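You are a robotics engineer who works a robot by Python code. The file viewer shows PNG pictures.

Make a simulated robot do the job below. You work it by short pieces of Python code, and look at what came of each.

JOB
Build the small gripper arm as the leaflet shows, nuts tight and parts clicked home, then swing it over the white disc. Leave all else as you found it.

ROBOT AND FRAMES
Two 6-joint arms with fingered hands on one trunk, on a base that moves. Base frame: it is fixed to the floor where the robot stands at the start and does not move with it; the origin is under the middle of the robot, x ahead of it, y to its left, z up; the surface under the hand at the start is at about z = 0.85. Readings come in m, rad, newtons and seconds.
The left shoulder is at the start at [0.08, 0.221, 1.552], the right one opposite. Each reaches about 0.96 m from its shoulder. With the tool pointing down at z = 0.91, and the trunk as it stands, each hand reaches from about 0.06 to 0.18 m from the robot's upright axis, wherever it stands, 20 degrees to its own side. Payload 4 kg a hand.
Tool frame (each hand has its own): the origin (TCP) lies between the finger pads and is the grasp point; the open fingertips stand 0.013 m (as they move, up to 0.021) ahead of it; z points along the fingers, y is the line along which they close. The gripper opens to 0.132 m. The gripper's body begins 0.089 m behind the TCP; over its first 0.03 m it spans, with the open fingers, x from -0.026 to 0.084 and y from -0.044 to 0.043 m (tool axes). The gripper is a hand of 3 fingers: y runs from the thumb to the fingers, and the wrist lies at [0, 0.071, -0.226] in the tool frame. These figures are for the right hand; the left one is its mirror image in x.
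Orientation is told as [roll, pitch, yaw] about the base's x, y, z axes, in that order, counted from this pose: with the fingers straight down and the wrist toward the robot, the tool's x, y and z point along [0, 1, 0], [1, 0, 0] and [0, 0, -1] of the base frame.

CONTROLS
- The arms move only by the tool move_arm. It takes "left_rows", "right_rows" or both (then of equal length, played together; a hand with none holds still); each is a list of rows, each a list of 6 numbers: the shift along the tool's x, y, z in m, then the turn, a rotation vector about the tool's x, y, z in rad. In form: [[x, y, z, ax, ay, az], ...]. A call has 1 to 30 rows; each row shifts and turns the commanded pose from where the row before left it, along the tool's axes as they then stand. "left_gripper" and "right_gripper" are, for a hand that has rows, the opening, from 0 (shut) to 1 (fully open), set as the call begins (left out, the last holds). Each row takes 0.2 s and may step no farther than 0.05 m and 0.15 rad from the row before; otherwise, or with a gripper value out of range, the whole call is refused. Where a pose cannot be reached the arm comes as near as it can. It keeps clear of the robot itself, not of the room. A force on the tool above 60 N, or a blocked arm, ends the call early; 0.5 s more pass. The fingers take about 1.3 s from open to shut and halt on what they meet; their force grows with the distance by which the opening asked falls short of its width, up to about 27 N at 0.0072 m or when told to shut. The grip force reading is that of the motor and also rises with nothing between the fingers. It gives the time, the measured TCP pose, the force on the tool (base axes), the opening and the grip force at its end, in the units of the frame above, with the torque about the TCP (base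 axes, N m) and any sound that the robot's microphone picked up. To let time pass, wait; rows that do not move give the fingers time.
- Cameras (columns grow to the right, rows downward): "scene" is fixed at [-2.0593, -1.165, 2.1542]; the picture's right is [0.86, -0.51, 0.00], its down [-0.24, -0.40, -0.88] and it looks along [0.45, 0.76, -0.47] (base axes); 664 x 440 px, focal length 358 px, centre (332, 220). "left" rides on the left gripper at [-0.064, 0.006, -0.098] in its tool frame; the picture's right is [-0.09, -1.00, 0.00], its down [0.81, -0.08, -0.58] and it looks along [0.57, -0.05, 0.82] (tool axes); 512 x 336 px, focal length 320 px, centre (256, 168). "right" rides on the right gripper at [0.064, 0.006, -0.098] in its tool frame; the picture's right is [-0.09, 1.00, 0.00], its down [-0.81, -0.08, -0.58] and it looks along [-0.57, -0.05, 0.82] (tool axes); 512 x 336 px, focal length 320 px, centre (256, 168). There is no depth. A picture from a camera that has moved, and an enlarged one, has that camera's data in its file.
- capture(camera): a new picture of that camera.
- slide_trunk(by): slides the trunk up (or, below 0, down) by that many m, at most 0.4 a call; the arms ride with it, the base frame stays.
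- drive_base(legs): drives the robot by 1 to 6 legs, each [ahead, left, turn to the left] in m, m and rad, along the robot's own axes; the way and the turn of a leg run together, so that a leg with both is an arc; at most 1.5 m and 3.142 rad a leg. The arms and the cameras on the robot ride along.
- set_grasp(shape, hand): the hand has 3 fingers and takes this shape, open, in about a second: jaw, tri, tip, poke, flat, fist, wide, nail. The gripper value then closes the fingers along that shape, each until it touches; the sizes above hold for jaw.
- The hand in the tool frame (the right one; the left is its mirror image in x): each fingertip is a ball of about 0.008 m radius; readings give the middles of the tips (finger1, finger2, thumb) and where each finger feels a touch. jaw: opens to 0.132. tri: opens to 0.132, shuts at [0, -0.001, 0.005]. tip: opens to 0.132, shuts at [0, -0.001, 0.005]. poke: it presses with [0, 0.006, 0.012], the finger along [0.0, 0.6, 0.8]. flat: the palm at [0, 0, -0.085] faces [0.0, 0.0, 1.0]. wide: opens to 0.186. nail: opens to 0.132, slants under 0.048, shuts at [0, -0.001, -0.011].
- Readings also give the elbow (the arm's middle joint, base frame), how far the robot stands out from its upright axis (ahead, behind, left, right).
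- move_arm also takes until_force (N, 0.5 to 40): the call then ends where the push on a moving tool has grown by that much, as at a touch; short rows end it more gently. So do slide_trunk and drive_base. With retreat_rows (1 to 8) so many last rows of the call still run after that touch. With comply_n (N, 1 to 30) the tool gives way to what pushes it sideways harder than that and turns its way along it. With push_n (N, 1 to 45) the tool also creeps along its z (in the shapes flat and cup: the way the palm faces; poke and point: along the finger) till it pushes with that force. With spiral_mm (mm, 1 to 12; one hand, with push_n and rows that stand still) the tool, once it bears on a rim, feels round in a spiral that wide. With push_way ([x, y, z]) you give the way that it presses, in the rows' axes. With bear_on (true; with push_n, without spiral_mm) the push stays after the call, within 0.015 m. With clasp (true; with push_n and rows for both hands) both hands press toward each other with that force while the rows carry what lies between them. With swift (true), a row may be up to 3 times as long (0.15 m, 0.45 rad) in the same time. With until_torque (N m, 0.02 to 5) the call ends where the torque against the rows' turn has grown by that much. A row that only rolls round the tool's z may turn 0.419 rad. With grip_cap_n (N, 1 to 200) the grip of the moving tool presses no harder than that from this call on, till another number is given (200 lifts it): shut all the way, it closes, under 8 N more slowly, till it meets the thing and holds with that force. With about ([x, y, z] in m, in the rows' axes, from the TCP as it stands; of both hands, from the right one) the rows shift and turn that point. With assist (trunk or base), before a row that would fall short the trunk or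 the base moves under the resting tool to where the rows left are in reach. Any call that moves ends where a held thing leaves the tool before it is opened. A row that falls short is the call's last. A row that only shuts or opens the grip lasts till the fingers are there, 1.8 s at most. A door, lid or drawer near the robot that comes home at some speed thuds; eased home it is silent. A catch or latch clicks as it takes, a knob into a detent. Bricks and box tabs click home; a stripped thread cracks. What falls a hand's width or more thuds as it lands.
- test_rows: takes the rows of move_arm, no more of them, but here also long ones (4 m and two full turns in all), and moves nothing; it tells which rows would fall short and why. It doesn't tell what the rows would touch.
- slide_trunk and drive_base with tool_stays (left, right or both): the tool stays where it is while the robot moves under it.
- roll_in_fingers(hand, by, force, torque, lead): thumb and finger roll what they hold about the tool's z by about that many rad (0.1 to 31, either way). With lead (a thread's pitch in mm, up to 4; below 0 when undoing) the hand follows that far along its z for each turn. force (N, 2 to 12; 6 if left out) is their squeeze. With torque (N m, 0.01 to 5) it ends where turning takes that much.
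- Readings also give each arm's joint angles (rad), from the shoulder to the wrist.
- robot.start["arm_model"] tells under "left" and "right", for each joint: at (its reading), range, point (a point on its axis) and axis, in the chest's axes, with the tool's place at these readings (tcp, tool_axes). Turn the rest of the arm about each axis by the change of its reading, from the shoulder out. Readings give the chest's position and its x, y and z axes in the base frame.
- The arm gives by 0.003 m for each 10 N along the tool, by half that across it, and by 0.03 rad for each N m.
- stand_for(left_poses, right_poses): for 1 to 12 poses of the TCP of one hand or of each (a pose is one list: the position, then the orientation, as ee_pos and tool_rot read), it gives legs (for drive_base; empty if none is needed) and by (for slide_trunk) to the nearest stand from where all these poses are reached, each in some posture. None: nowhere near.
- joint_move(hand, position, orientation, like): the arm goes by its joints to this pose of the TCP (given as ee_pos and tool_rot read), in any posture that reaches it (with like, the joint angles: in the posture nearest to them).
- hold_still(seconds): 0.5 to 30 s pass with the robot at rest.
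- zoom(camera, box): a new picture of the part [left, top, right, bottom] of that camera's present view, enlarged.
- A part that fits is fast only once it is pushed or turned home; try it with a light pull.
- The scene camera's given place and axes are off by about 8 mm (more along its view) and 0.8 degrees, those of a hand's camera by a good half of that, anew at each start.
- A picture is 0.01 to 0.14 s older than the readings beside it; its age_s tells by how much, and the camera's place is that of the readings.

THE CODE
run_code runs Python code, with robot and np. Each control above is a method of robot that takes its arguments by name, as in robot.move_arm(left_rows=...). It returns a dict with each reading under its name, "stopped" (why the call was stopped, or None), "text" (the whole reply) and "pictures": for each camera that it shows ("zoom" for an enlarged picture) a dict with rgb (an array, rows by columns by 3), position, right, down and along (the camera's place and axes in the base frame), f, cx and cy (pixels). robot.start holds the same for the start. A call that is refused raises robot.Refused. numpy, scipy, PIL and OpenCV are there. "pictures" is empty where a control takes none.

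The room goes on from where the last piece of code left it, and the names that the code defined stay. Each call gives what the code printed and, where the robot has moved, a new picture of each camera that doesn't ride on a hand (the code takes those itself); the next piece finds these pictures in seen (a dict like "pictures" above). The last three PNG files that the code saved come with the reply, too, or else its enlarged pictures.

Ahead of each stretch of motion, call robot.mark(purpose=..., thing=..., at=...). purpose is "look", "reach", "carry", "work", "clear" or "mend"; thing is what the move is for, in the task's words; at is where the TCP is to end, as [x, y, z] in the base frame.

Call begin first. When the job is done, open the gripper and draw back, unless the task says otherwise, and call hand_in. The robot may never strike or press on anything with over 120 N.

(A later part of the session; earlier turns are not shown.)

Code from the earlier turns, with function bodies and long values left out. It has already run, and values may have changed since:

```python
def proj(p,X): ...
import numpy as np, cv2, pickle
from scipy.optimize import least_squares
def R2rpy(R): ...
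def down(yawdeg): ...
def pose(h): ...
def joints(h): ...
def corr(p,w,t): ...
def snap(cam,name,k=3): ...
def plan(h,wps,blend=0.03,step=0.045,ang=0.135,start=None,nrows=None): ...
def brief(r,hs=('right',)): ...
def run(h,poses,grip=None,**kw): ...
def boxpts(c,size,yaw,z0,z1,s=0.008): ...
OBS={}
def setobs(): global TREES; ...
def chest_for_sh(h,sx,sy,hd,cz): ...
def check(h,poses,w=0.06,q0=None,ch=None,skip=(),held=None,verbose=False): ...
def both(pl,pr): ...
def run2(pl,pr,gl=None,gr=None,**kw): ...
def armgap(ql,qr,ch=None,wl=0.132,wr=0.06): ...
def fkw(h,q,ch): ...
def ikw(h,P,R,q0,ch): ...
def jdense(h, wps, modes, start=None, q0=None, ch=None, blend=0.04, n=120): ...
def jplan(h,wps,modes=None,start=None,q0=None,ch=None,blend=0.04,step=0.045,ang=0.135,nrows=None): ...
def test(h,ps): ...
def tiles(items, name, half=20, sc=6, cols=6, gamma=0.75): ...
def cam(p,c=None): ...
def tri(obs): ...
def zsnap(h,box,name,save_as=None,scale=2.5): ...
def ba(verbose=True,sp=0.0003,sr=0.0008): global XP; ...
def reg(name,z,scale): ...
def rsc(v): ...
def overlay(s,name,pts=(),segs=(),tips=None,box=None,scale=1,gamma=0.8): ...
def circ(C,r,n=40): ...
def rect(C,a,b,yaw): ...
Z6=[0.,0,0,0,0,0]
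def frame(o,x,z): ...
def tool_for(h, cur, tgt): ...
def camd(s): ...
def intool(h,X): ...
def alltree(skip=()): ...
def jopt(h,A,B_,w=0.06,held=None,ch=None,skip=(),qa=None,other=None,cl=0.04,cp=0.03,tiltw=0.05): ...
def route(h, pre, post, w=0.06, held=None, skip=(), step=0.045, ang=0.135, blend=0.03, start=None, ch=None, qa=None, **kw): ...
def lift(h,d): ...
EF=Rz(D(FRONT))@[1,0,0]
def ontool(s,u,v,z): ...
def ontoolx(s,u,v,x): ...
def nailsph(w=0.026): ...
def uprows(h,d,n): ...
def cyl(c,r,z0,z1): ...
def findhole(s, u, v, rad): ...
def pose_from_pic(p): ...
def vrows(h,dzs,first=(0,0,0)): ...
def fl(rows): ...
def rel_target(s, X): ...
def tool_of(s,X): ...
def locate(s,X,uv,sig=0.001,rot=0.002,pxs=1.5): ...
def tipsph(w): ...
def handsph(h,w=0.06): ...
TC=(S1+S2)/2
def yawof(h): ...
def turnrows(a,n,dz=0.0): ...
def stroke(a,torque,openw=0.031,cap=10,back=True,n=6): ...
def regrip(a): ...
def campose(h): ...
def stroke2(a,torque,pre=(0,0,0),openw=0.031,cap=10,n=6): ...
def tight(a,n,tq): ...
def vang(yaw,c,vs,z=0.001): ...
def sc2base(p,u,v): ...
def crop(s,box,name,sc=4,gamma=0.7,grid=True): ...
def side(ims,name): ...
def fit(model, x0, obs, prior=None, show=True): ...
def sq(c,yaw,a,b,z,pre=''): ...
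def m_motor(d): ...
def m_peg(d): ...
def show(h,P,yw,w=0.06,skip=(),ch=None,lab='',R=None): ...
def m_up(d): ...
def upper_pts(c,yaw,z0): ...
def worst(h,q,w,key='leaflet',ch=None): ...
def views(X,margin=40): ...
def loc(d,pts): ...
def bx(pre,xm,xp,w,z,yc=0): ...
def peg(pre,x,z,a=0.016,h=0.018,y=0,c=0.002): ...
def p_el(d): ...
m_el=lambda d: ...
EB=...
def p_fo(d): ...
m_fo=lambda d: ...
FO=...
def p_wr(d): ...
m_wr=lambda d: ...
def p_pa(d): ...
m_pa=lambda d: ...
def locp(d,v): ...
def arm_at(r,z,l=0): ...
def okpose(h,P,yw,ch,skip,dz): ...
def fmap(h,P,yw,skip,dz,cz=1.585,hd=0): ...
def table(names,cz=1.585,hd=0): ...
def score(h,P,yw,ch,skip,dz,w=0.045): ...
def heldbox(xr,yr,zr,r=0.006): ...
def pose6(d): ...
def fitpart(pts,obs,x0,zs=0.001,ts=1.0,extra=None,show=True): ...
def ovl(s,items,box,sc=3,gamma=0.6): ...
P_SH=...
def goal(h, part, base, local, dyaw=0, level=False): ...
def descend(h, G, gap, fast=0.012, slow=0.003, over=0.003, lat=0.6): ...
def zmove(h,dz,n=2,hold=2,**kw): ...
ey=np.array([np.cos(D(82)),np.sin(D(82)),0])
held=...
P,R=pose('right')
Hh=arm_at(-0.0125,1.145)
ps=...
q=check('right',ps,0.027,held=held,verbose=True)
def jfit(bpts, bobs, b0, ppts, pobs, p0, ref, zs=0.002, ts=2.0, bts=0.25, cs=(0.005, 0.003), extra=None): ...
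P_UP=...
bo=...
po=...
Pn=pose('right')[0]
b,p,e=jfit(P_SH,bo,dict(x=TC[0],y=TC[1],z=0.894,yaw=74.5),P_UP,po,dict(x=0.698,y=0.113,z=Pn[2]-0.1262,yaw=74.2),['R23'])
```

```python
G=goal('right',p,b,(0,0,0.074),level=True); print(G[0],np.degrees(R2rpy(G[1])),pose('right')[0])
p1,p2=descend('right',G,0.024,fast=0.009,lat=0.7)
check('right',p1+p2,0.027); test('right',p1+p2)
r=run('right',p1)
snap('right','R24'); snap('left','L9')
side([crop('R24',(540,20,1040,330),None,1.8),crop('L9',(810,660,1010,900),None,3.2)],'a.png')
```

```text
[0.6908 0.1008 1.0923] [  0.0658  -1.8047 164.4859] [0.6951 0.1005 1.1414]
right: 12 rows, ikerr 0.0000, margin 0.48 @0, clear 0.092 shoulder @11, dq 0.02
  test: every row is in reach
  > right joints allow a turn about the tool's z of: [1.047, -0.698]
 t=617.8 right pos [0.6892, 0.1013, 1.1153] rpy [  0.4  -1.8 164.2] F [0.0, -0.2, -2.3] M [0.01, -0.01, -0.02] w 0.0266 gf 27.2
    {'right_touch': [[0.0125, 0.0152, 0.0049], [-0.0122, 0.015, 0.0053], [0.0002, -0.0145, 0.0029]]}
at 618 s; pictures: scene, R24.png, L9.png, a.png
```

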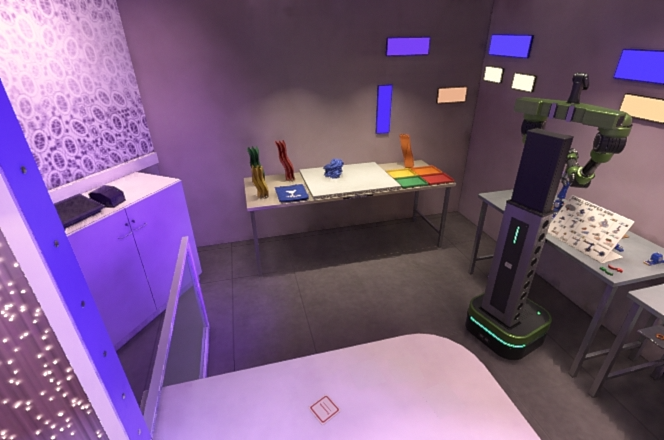

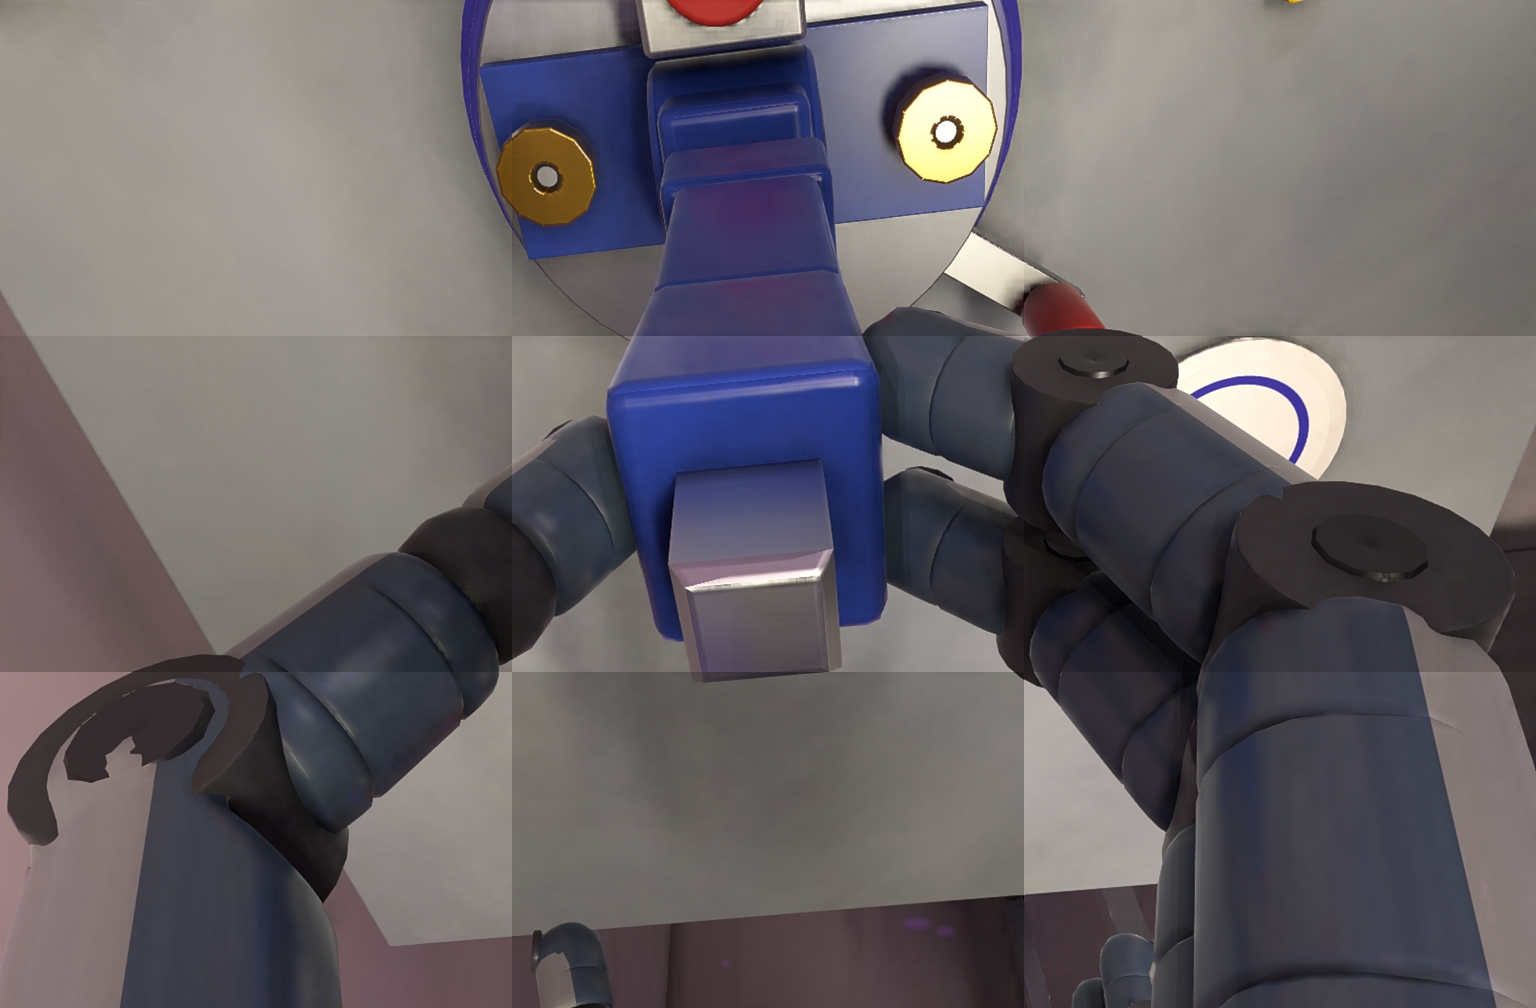

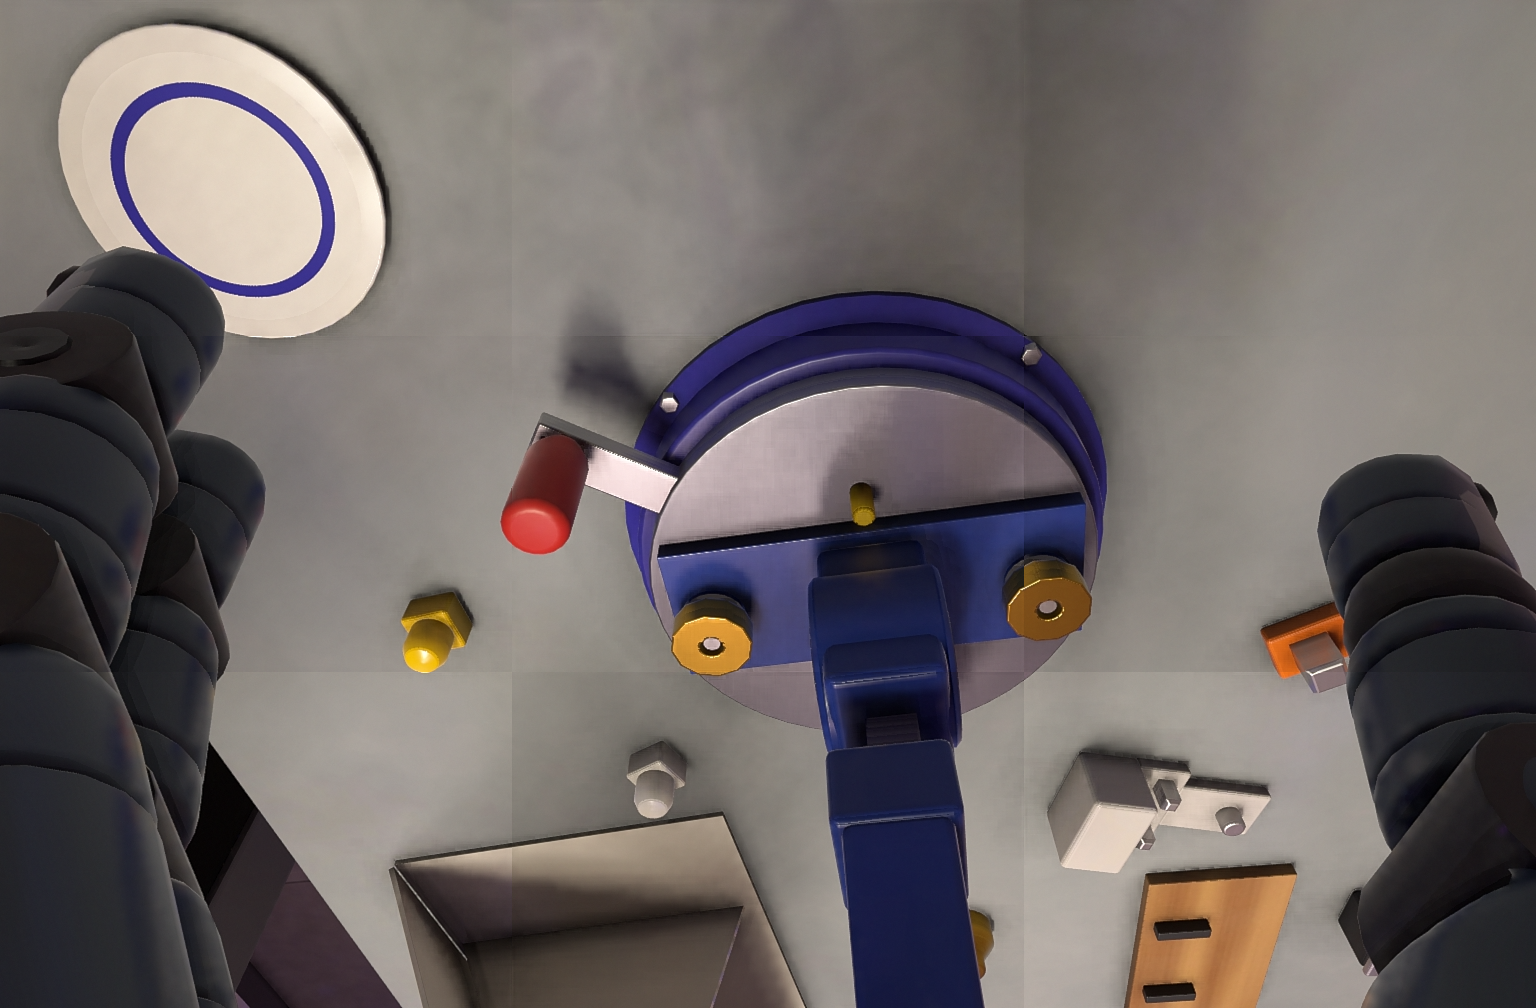

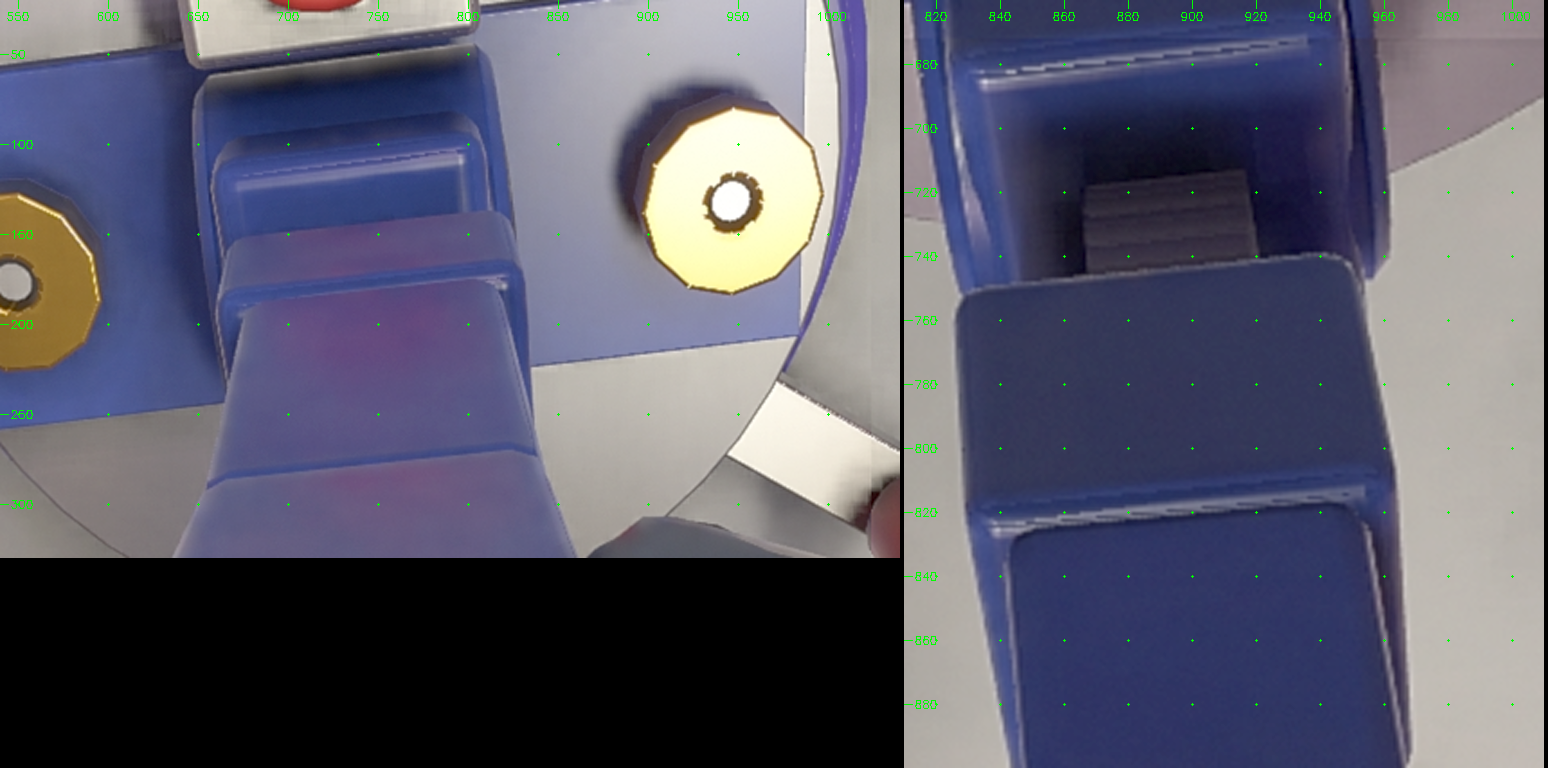

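```python
bo=[('R24',n,u,v) for n,u,v in [('s1',547,176.5),('s2',946,131.5),('plmm',481,66),('plpm',529,260),('plpp',983,207),('plmp',987,7)]]+[('L9',n,u,v) for n,u,v in [('s2',711.5,644),('s1',1048,607),('plpp',658,556),('plpm',1085,503.5),('ubpp',866,718.5),('ubpm',916.5,712.5)]]
po=[('R24',)+o[1:] for o in po if o[0]=='R23']+[('L9',n,u,v) for n,u,v in [('bpp',826,751.5),('bpm',951,738.5),('fpp',831,824),('fpm',964,811)]]
b,p,e=jfit(P_SH,bo,b,P_UP,po,dict(p,x=0.693,y=0.112,z=pose('right')[0][2]-0.1253,ta=0,tb=0),['R24'])
G=goal('right',p,b,(0,0,0.074),level=True); print(G[0],np.degrees(R2rpy(G[1])),pose('right')[0])
P,R=pose('right'); gap=P[2]-G[0][2]
ps=[(np.r_[G[0][:2],P[2]-0.002],G[1])]+[(np.r_[G[0][:2],z],G[1]) for z in np.linspace(P[2]-0.002,G[0][2]-0.004,9)[1:]]
r=run('right',ps,until_force=9)
print('z above goal',r['right_ee_pos'][2]-G[0][2])
snap('left','L10'); crop('L10',(780,600,1030,850),'a.png',3);
```

```text
base {'x': 0.6948, 'y': 0.1127, 'z': 0.8923, 'yaw': 74.5975, 'ta': 0.2023, 'tb': 0.0543} [0.6 2.7 3.2 4.8 2.2 3.1 1.5 2.4 4.1 2.5 1.5 0.2]
part {'x': 0.693, 'y': 0.1128, 'z': 0.9895, 'yaw': 74.2034, 'ta': -0.202, 'tb': 0.0004} [0.3 1.9 0.8 1.  1.  1.2 2.1 1.9 1.4 2.9 6.1 4.8 1.1 1.9 1.8 0.8]
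part in base frame [-0.0001  0.002   0.0971] +- [0.0002 0.0002 0.0004] cam corr [[-1.9 -2.8  1.8 -0.3 -0.2 -2.8]] {}
[0.6912 0.1004 1.0921] [  0.2065  -1.8308 164.6099] [0.6892 0.1013 1.1153]
  > right joints allow a turn about the tool's z of: [1.222, -0.698]
  > heard: snap
 t=620.1 right pos [0.6906, 0.0988, 1.0948] rpy [ -0.2  -1.5 164.7] F [-1.6, -0.4, 5.8] M [0.04, 0.02, 0.0] w 0.0263 gf 27.2
    {'right_touch': [[0.0121, 0.0148, 0.0053], [-0.0117, 0.0155, 0.0041], [0.0003, -0.0151, 0.0031]]}
z above goal 0.0026788783847904174
at 620 s; pictures: scene, L10.png, a.png
```

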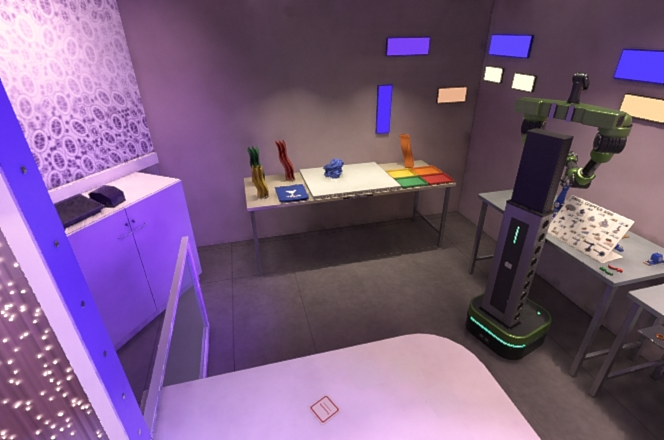

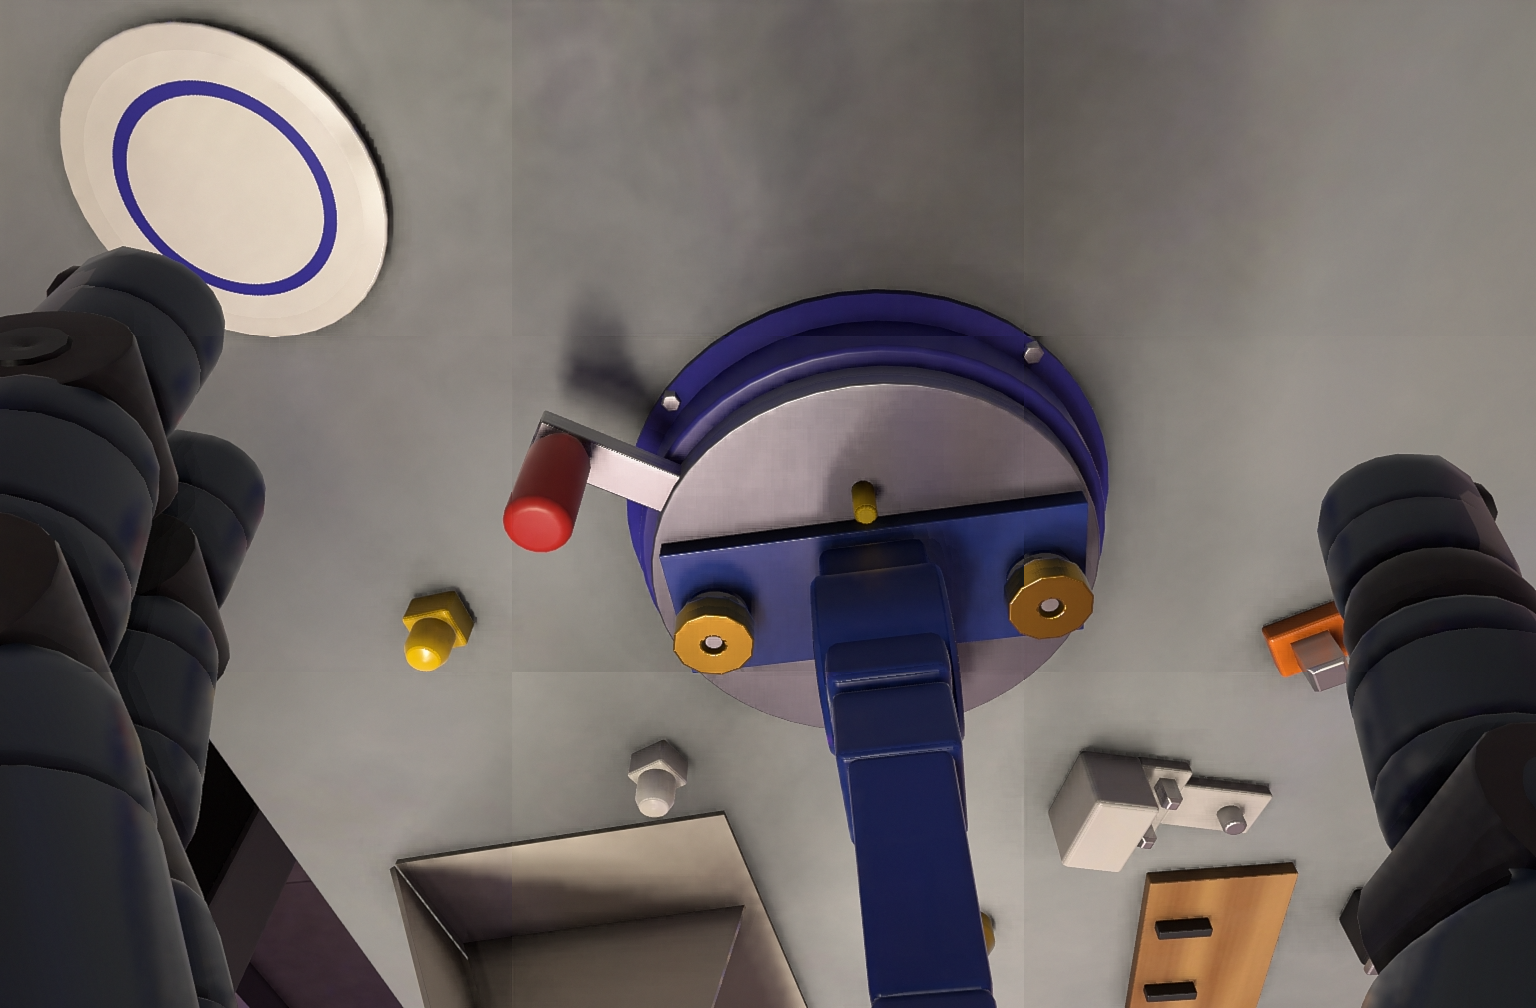

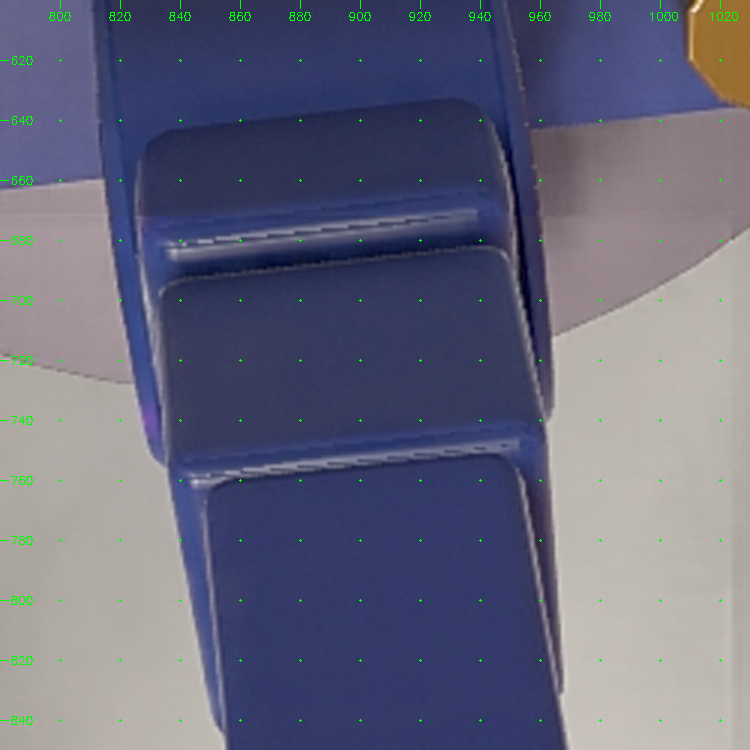

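```python
robot.mark(purpose='work',thing='upper arm',at=[0.6906,0.0988,1.096])
r=zmove('right',0.007,n=3)
snap('right','R25');
```

```text
> right joints allow a turn about the tool's z of: [1.222, -0.698]
 t=621.2 right pos [0.6899, 0.1007, 1.0957] rpy [  0.1  -1.7 164.7] F [-1.6, 0.4, -7.3] M [-0.02, -0.07, -0.03] w 0.0255 gf 27.4
    {'right_mean force': [-2.22, -0.07, -6.33], 'right_touch': [[0.0123, 0.0146, 0.0053], [-0.0121, 0.0151, 0.0054], [0.0001, -0.0151, 0.0046]]}
at 621 s; pictures: scene, R25.png
```

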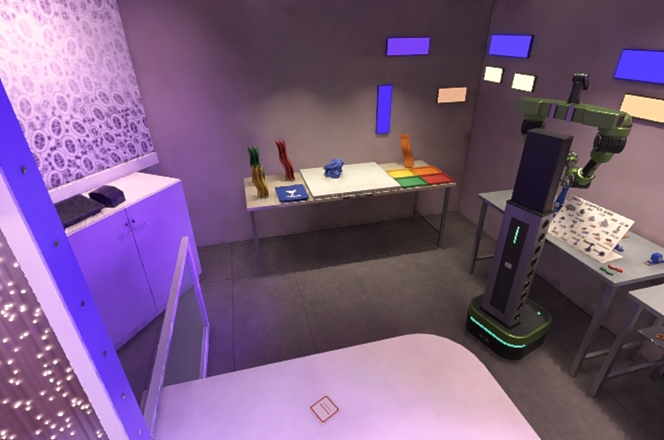

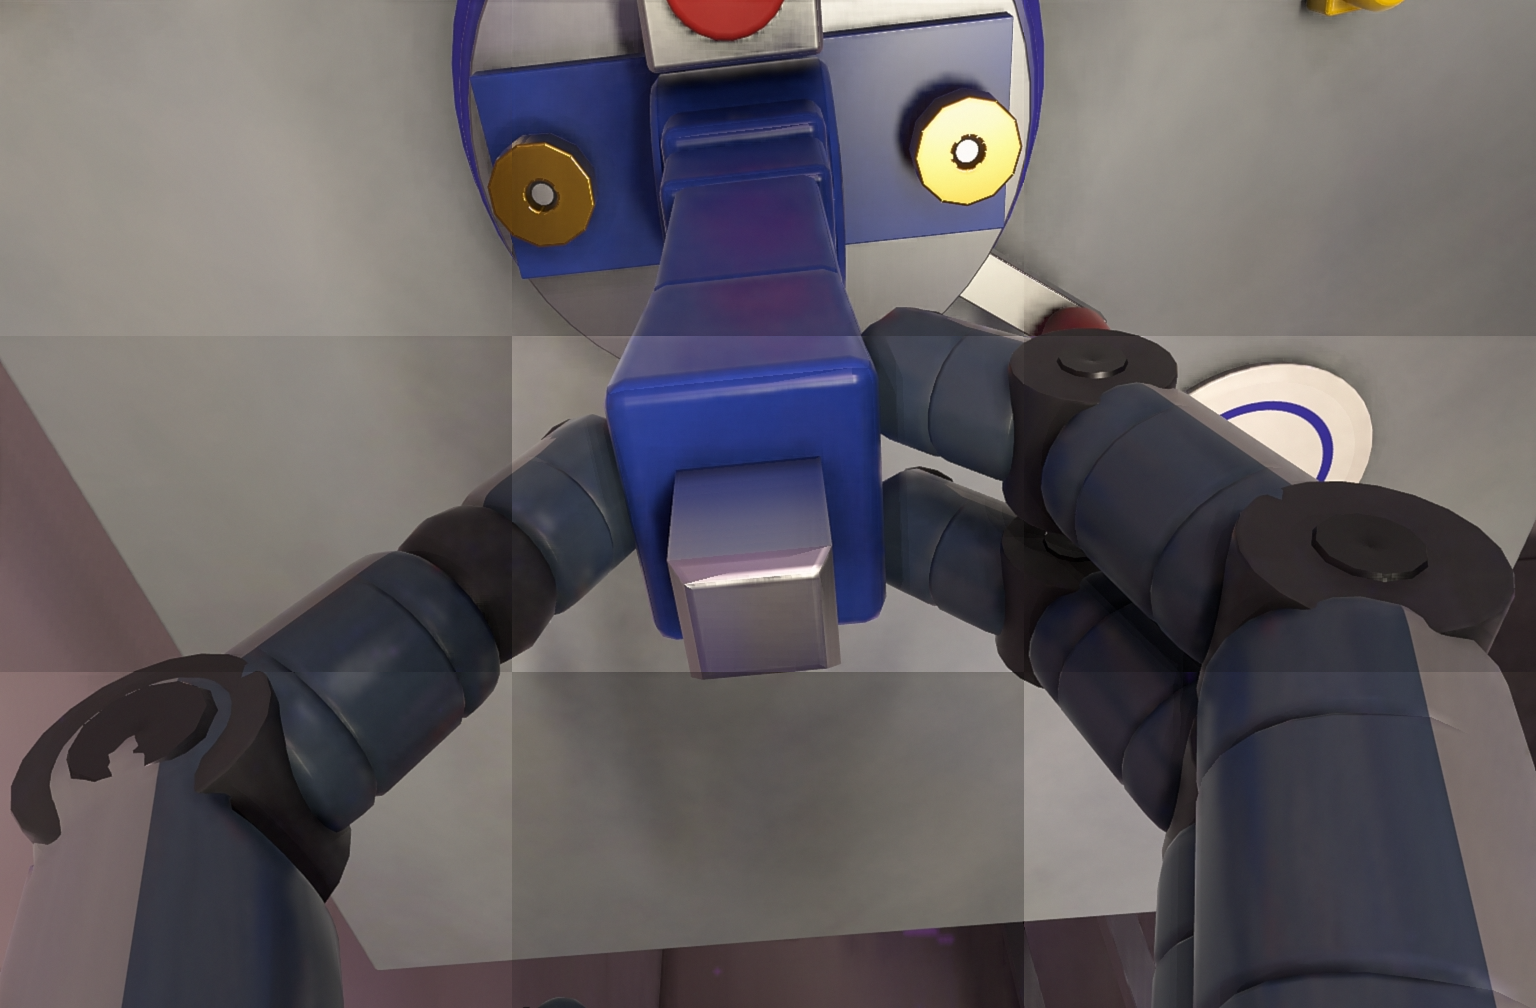

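```python
OBS['upper']=upper_pts(TC[:2],74.5,0.968); setobs()
P,R=pose('right')
robot.mark(purpose='clear',thing='upper arm',at=[0.69,0.10,1.135])
r=run('right',[(P-[0,0,0.002],R),(P+[0,0,0.01],R),(P+[0,0,0.035],down(164.4))],grip=0.058/0.132)
ob=[('R1',n,u,v) for n,u,v in [('tpp',82,90),('tpm',200,51),('tmm',287,200),('tmp',175,236),('pmm',417,271),('pmp',325,298),('bmm',425,260),('rtpm',329,235),('rtmm',348,272),('rtmp',314,281),('rtpp',296,245),('rbpm',352,209),('rbmm',375,256),('ltpm',164,152),('ltmm',178,172),('ltmp',159,178),('ltpp',145,157),('lbpm',190,124),('lbmm',212,163),('dr',291,103)]]
ob+=[('R0',n,u,v) for n,u,v in [('bpm',543,912),('bmm',773,933),('pmm',773,952),('pmp',764,983),('ppp',540,967),('ftc',574,985.5),('rtc',737,997.5),('dr',657,989)]]
ob+=[('R20',n+'S',u,v) for n,u,v in [('ppp',664,516),('ppm',764,517),('bpp',666,493),('bpm',763,494),('ftc',713,589),('tpp',660,702),('tpm',762,703),('tmp',665,775),('tmm',760,775),('ltc',710,768)]]
EB=fit(m_el,dict(EB),ob,{'z0':(0.85,0.0005)})
HE=locp(EB,(0,0,0))+np.array([EB['dx'],EB['dy'],0])*0.5; HE[2]=0.955; ye=EB['yaw']+90-360
ps=route('right',[lift('right',0.02)],[(HE+[0,0,0.03],down(ye)),(HE,down(ye))],w=0.058)
q=check('right',ps,0.058,verbose=True); test('right',ps); print([round(np.degrees(np.arccos(-p[1][2,2]))) for p in ps])
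```

```text
> right joints allow a turn about the tool's z of: [0.873, -0.698]
 t=622.4 right pos [0.6908, 0.1011, 1.1334] rpy [  0.1  -0.1 164.6] F [0.3, -0.9, -0.6] M [0.0, -0.01, 0.01] w 0.0569 gf 0.1
{'x': '0.5739(0.0001)', 'y': '-0.5773(0.0003)', 'yaw': '166.33(0.16)', 'z0': '0.8503(0.0004)', 'bl': '0.0389(0.0003)', 'bw': '0.0351(0.0003)', 'bh': '0.0603(0.0005)', 'lr': '0.0608(0.0002)', 'lf': '0.0659(0.0005)', 'pw': '0.0357(0.0004)', 'ph': '0.0113(0.0004)', 'xf': '0.0449(0.0004)', 'xr': '0.0439(0.0002)', 'la': '0.0087(0.0002)', 'lh': '0.0133(0.0003)', 'dw': '0.0417(0.0012)', 'dh': '0.0384(0.0008)', 'dx': '0.0017(0.0005)', 'dy': '0.0002(0.0003)'}
  res [2.1 0.5 1.2 0.8 1.4 3.4 1.5 1.  0.8 0.9 2.  0.7 2.  3.5 1.  0.8 2.2 3.2 3.1 2.  2.4 1.5 1.2 2.4 0.9 0.3 1.8 1.9 4.  4.6 1.2 0.4 0.4 0.7 1.3 1.4 0.6 2. ]
0 [0.6917 0.0897 1.1462] [-0.73  0.53  0.    1.43 -0.59 -1.57 -2.21] m0.43 c0.024 upper e0.0000
1 [0.6943 0.0596 1.1391] [-0.7   0.51  0.    1.45 -0.63 -1.63 -2.14] m0.38 c0.013 upper e0.0000
2 [0.6969 0.0314 1.1283] [-0.66  0.48  0.    1.46 -0.66 -1.67 -2.06] m0.34 c0.024 upper e0.0000
3 [0.7    0.005  1.1168] [-0.62  0.47  0.    1.45 -0.68 -1.71 -1.98] m0.30 c0.036 upper e0.0000
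4 [ 0.7036 -0.0199  1.1045] [-0.58  0.45  0.    1.43 -0.7  -1.74 -1.9 ] m0.26 c0.049 upper e0.0000
5 [ 0.7079 -0.0436  1.0915] [-0.54  0.45  0.    1.41 -0.7  -1.77 -1.8 ] m0.23 c0.065 upper e0.0000
6 [ 0.7127 -0.0664  1.0778] [-0.49  0.45  0.    1.37 -0.7  -1.8  -1.71] m0.21 c0.081 leaflet e0.0000
7 [ 0.7179 -0.0886  1.0635] [-0.45  0.45  0.    1.32 -0.7  -1.82 -1.61] m0.19 c0.076 leaflet e0.0000
8 [ 0.7232 -0.1103  1.0488] [-0.4   0.46  0.    1.27 -0.68 -1.84 -1.51] m0.17 c0.072 leaflet e0.0000
9 [ 0.7283 -0.1318  1.0339] [-0.36  0.47  0.    1.21 -0.66 -1.85 -1.41] m0.16 c0.070 leaflet e0.0000
10 [ 0.7328 -0.153   1.0193] [-0.31  0.49  0.    1.14 -0.63 -1.86 -1.3 ] m0.15 c0.069 leaflet e0.0000
11 [ 0.7365 -0.174   1.0053] [-0.26  0.5   0.    1.07 -0.6  -1.86 -1.2 ] m0.14 c0.069 leaflet e0.0000
12 [ 0.7392 -0.1946  0.9921] [-0.21  0.52  0.    1.   -0.56 -1.87 -1.09] m0.14 c0.071 leaflet e0.0000
13 [ 0.7408 -0.2149  0.9799] [-0.17  0.54  0.    0.93 -0.52 -1.87 -0.99] m0.14 c0.074 leaflet e0.0000
14 [ 0.7413 -0.2347  0.969 ] [-0.12  0.56  0.    0.86 -0.47 -1.86 -0.89] m0.14 c0.078 leaflet e0.0000
15 [ 0.7406 -0.254   0.9593] [-0.08  0.58  0.    0.8  -0.43 -1.86 -0.78] m0.15 c0.080 ridges e0.0000
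16 [ 0.7389 -0.2729  0.9508] [-0.03  0.6   0.    0.74 -0.38 -1.86 -0.69] m0.15 c0.072 ridges e0.0000
17 [ 0.7363 -0.2913  0.9435] [ 0.01  0.62  0.    0.69 -0.33 -1.85 -0.59] m0.16 c0.067 ridges e0.0000
18 [ 0.7329 -0.3093  0.9374] [ 0.06  0.64  0.    0.64 -0.28 -1.85 -0.49] m0.16 c0.064 ridges e0.0000
19 [ 0.7289 -0.3268  0.9323] [ 0.1   0.65  0.    0.6  -0.23 -1.84 -0.4 ] m0.17 c0.058 ridges e0.0000
20 [ 0.7242 -0.344   0.9282] [ 0.14  0.67  0.    0.56 -0.17 -1.84 -0.31] m0.17 c0.057 ridges e0.0000
21 [ 0.719  -0.3609  0.9249] [ 0.18  0.68  0.    0.53 -0.12 -1.83 -0.22] m0.18 c0.057 tray e0.0000
22 [ 0.7134 -0.3775  0.9224] [ 0.23  0.68  0.    0.51 -0.07 -1.83 -0.13] m0.18 c0.059 tray e0.0000
23 [ 0.7074 -0.3938  0.9206] [ 0.27  0.69  0.    0.49 -0.02 -1.82 -0.04] m0.18 c0.069 tray e0.0000
24 [ 0.701  -0.41    0.9195] [ 0.31  0.69  0.    0.48  0.04 -1.82  0.05] m0.18 c0.080 wall e0.0000
25 [ 0.6943 -0.426   0.9191] [ 0.35  0.69  0.    0.48  0.09 -1.82  0.14] m0.19 c0.082 wall e0.0000
26 [ 0.6872 -0.442   0.9194] [ 0.4   0.68  0.    0.49  0.14 -1.82  0.22] m0.18 c0.085 wall e0.0000
27 [ 0.6798 -0.458   0.9204] [ 0.44  0.67  0.    0.51  0.19 -1.83  0.31] m0.18 c0.089 wall e0.0000
28 [ 0.6718 -0.4739  0.9222] [ 0.48  0.66  0.    0.54  0.24 -1.83  0.4 ] m0.18 c0.086 leaflet e0.0000
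29 [ 0.6633 -0.4899  0.925 ] [ 0.53  0.64  0.    0.58  0.3  -1.84  0.49] m0.17 c0.073 elbow e0.0000
30 [ 0.6538 -0.506   0.929 ] [ 0.58  0.62  0.    0.64  0.35 -1.85  0.58] m0.16 c0.054 elbow e0.0000
31 [ 0.6431 -0.522   0.9347] [ 0.63  0.59  0.    0.71  0.4  -1.86  0.68] m0.15 c0.039 elbow e0.0000
32 [ 0.6305 -0.5378  0.9424] [ 0.68  0.55  0.    0.8   0.45 -1.88  0.78] m0.13 c0.031 elbow e0.0000
33 [ 0.6153 -0.5528  0.9531] [ 0.73  0.5   0.    0.91  0.5  -1.9   0.88] m0.11 c0.028 elbow e0.0000
34 [ 0.5961 -0.5663  0.9678] [ 0.79  0.44  0.    1.05  0.56 -1.92  0.98] m0.08 c0.034 elbow e0.0000
35 [ 0.5768 -0.5762  0.9728] [ 0.84  0.39  0.    1.14  0.59 -1.92  1.06] m0.09 c0.045 elbow e0.0000
36 [ 0.5747 -0.5772  0.955 ] [ 0.85  0.4   0.    1.08  0.59 -1.87  1.03] m0.14 c0.033 elbow e0.0000
right: 37 rows, ikerr 0.0000, margin 0.08 @34, clear 0.013 upper @1, dq 0.14
more than 30 rows: 37
  test: every row is in reach
code171:11: RuntimeWarning: invalid value encountered in arccos
  q=check('right',ps,0.058,verbose=True); test('right',ps); print([round(np.degrees(np.arccos(-p[1][2,2]))) for p in ps])
Traceback (most recent call last):
  File "code171", line 11, in <module>
    q=check('right',ps,0.058,verbose=True); test('right',ps); print([round(np.degrees(np.arccos(-p[1][2,2]))) for p in ps])
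                                                                     ~~~~~^^^^^^^^^^^^^^^^^^^^^^^^^^^^^^^^^^^
ValueError: cannot convert float NaN to integer
at 622 s; pictures: scene
```

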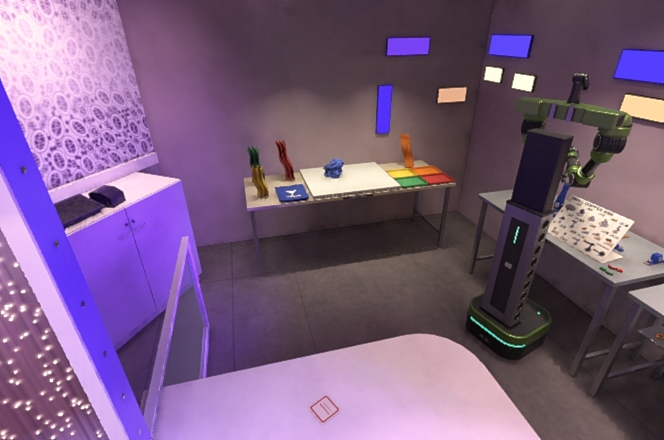

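```python
def runl(h,ps,grip=None,**kw):
    n=len(ps)
    if n<=30: return run(h,ps,grip,**kw)
    k=min(30,n-6); r=run(h,ps[:k],grip,**kw)
    if r['stopped']: return r
    return run(h,plan(h,ps[k:],blend=0.005,step=0.04,ang=0.135),**kw)
P,R=pose('right')
ps=route('right',[(P+[0,0,0.018],R),(P+[0,0,0.022]-0.03*EF,down(158))],[(HE+[0.004,0.004,0.02],down(ye+3)),(HE,down(ye))],w=0.058,ang=0.145)
q=check('right',ps,0.058); test('right',ps)
robot.mark(purpose='reach',thing='elbow',at=[float(HE[0]),float(HE[1]),0.897])
r=runl('right',ps)
snap('right','R26');
```

```text
right: 34 rows, ikerr 0.0000, margin 0.09 @32, clear 0.024 upper @2, dq 0.14
more than 30 rows: 34
  test: every row is in reach
  > right joints allow a turn about the tool's z of: [2.443, -3.665]
 t=629.3 right pos [0.6616, -0.4926, 0.9248] rpy [ -1.   -0.3 -60.4] F [0.0, -0.4, -0.5] M [0.0, 0.02, 0.02] w 0.0573 gf 0.0
  > right joints allow a turn about the tool's z of: [1.92, -0.349]
 t=631.3 right pos [0.5753, -0.5743, 0.9552] rpy [   0.1   -0.1 -103.6] F [0.4, 0.5, 0.4] M [0.02, 0.0, -0.03] w 0.0573 gf 0.0
at 631 s; pictures: scene, R26.png
```

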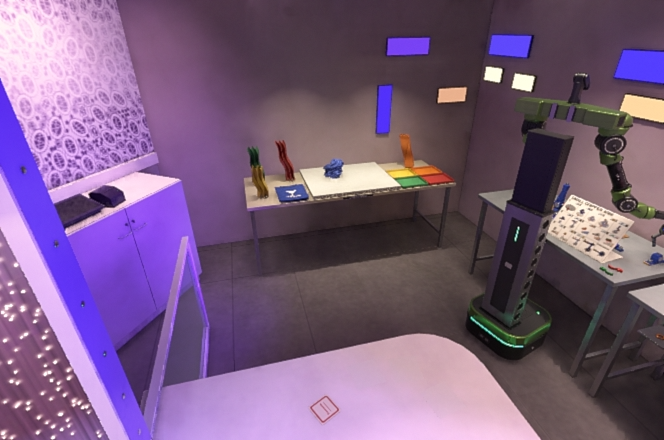

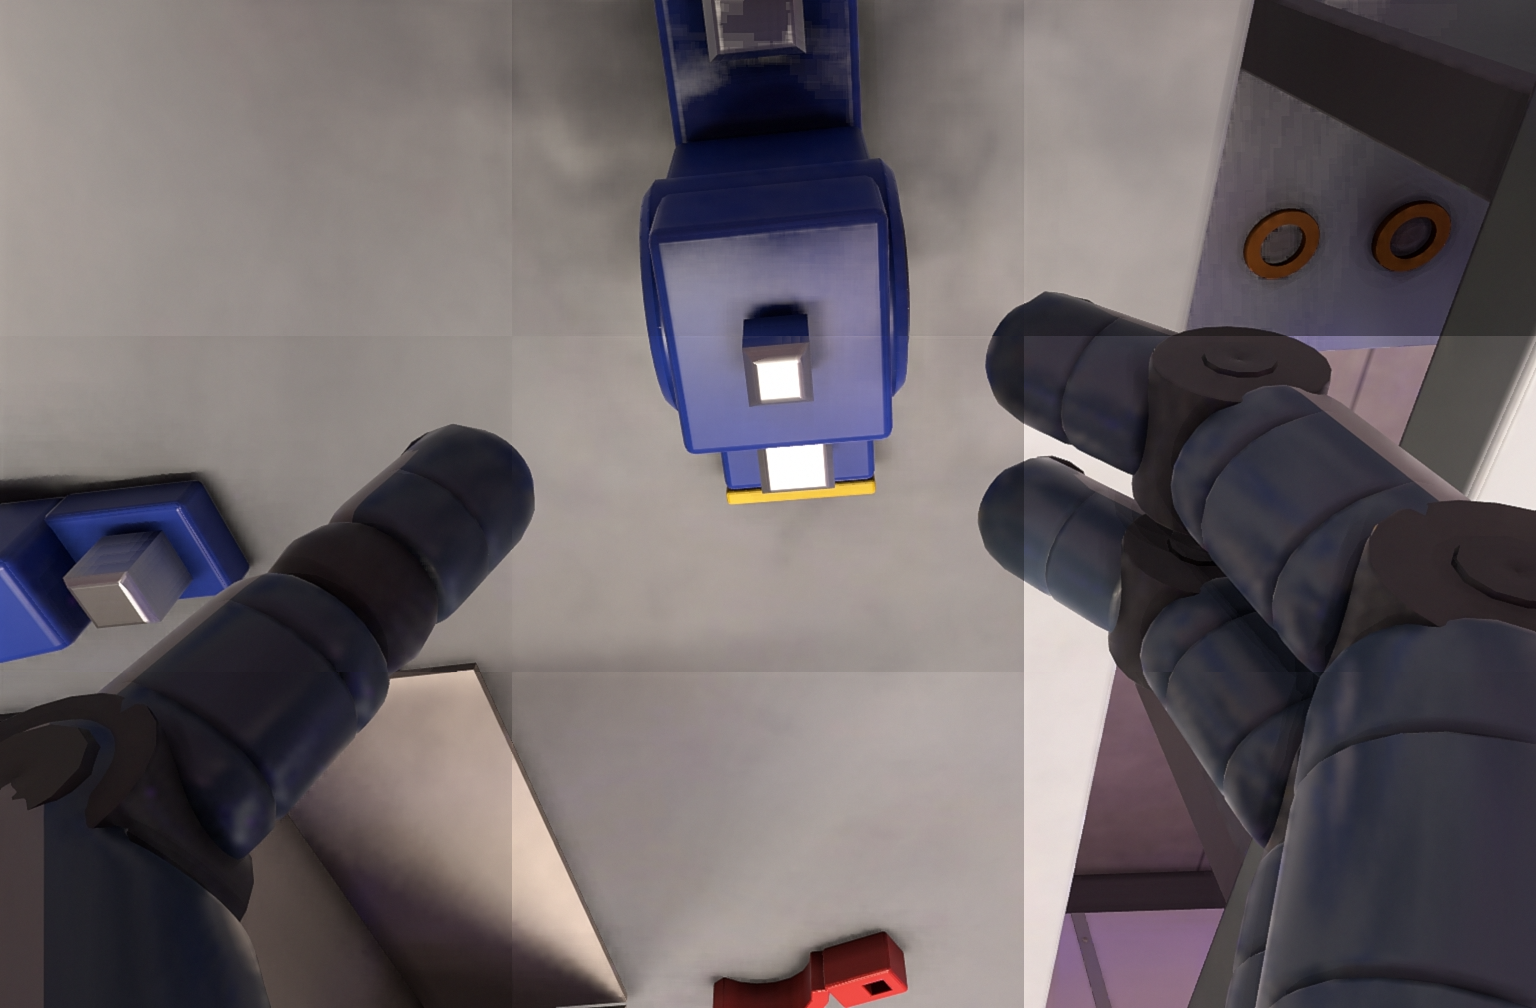

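```python
P_EL=p_el(EB)
el=fitpart(P_EL,[('R26',n,u,v) for n,u,v in [('tmm',651,234),('tmp',888,212),('tpp',892,437),('tpm',686,455),('ltc',779,380.5),('lbmm',744,320),('lbmp',807,314),('ppm',727,505),('ppp',875,492),('rtpm',717,52),('rtpp',795,46)]],dict(x=EB['x'],y=EB['y'],z=0.8503,yaw=EB['yaw']),ts=0.2)
Rg=down(el['yaw']+90); G=np.array([el['x'],el['y'],el['z']+0.051])
ps=plan('right',[(G+[0,0,0.03],Rg),(G,Rg)],blend=0.01,step=0.015)
check('right',ps,0.058,skip=('elbow',)); test('right',ps)
r=run('right',ps)
snap('right','R27');
```

```text
{'ta': '0.08(0.14)', 'tb': '-0.16(0.14)', 'x': '0.5737(0.0002)', 'y': '-0.5766(0.0002)', 'z': '0.8507(0.0004)', 'yaw': '166.17(0.13)'}
  res [0.2 2.1 1.  2.6 1.5 5.  2.9 0.7 2.3 3.7 2.2]
right: 5 rows, ikerr 0.0000, margin 0.15 @0, clear 0.037 leaflet @4, dq 0.07
  test: every row is in reach
  > right joints allow a turn about the tool's z of: [1.92, -4.014]
 t=633.1 right pos [0.5723, -0.5759, 0.9014] rpy [   0.     0.  -104.2] F [-0.4, -0.1, -0.1] M [-0.01, -0.04, 0.05] w 0.0573 gf 0.0
at 633 s; pictures: scene, R27.png
```

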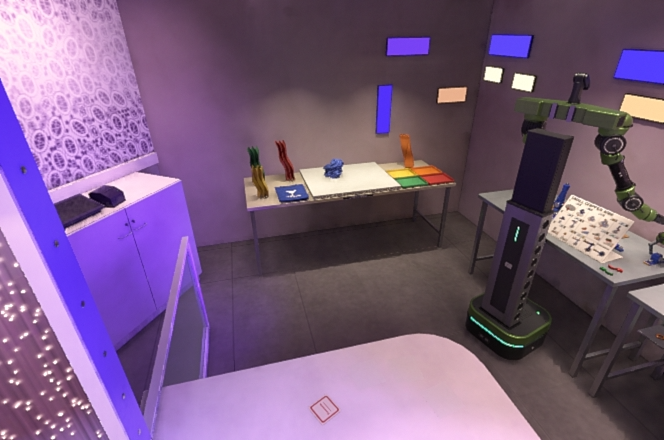

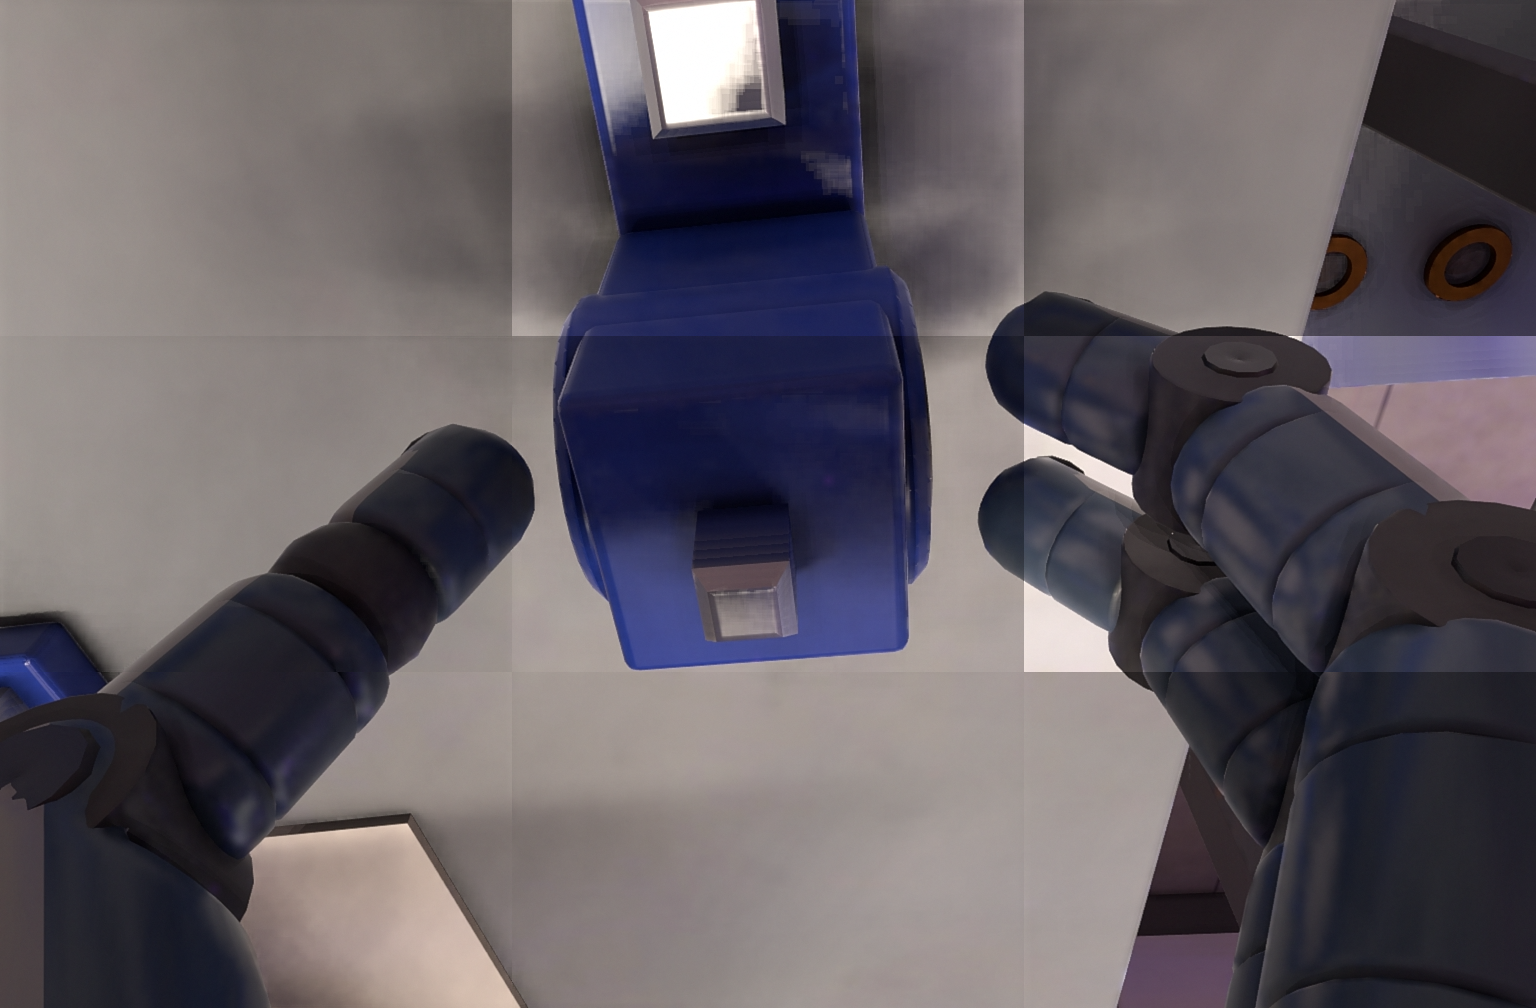

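```python
o27=[('R27',n,u,v) for n,u,v in [('tmm',558,402),('tmp',903,373),('tpp',910,649),('tpm',628,672),('ltc',746,614),('lbmm',697,511),('lbmp',789,503),('rtpm',665,125),('rtpp',770,113),('rtmm',649,10)]]
el=fitpart(P_EL,o27,dict(el),ts=0.2)
t=intool('right',pose6(el)[0]+[0,0,0.046]); print(t)
d=[float(np.clip(t[0],-0.003,0.003)),float(np.clip(t[1]*0.7,-0.002,0.002)),0,0,0,0]
r=brief(robot.move_arm(right_rows=[d,Z6,Z6],right_gripper=0.0,grip_cap_n=200)); print(r['right_fingertips'])
snap('right','R28');
```

```text
{'ta': '0.09(0.17)', 'tb': '-0.13(0.15)', 'x': '0.5739(0.0001)', 'y': '-0.5777(0.0002)', 'z': '0.8509(0.0002)', 'yaw': '166.17(0.14)'}
  res [0.1 2.2 2.4 1.1 4.3 9.2 4.3 1.9 1.1 0.3]
[0.002  0.0014 0.0045]
  > right joints allow a turn about the tool's z of: [1.92, -4.014]
 t=634.2 right pos [0.5736, -0.5783, 0.9006] rpy [   0.     0.  -104.2] F [-0.6, -0.2, -0.1] M [0.01, 0.0, -0.06] w 0.0379 gf 26.5
    {'right_mean force': [0.22, 0.09, 0.0], 'right_touch': [[0.0121, 0.0195, 0.004], [-0.0123, 0.0202, 0.0052], [0.0004, -0.022, 0.0043]]}
[[0.0124, 0.025, 0.0053], [-0.0117, 0.0253, 0.005], [-0.0003, -0.0279, 0.0047]]
at 634 s; pictures: scene, R28.png
```

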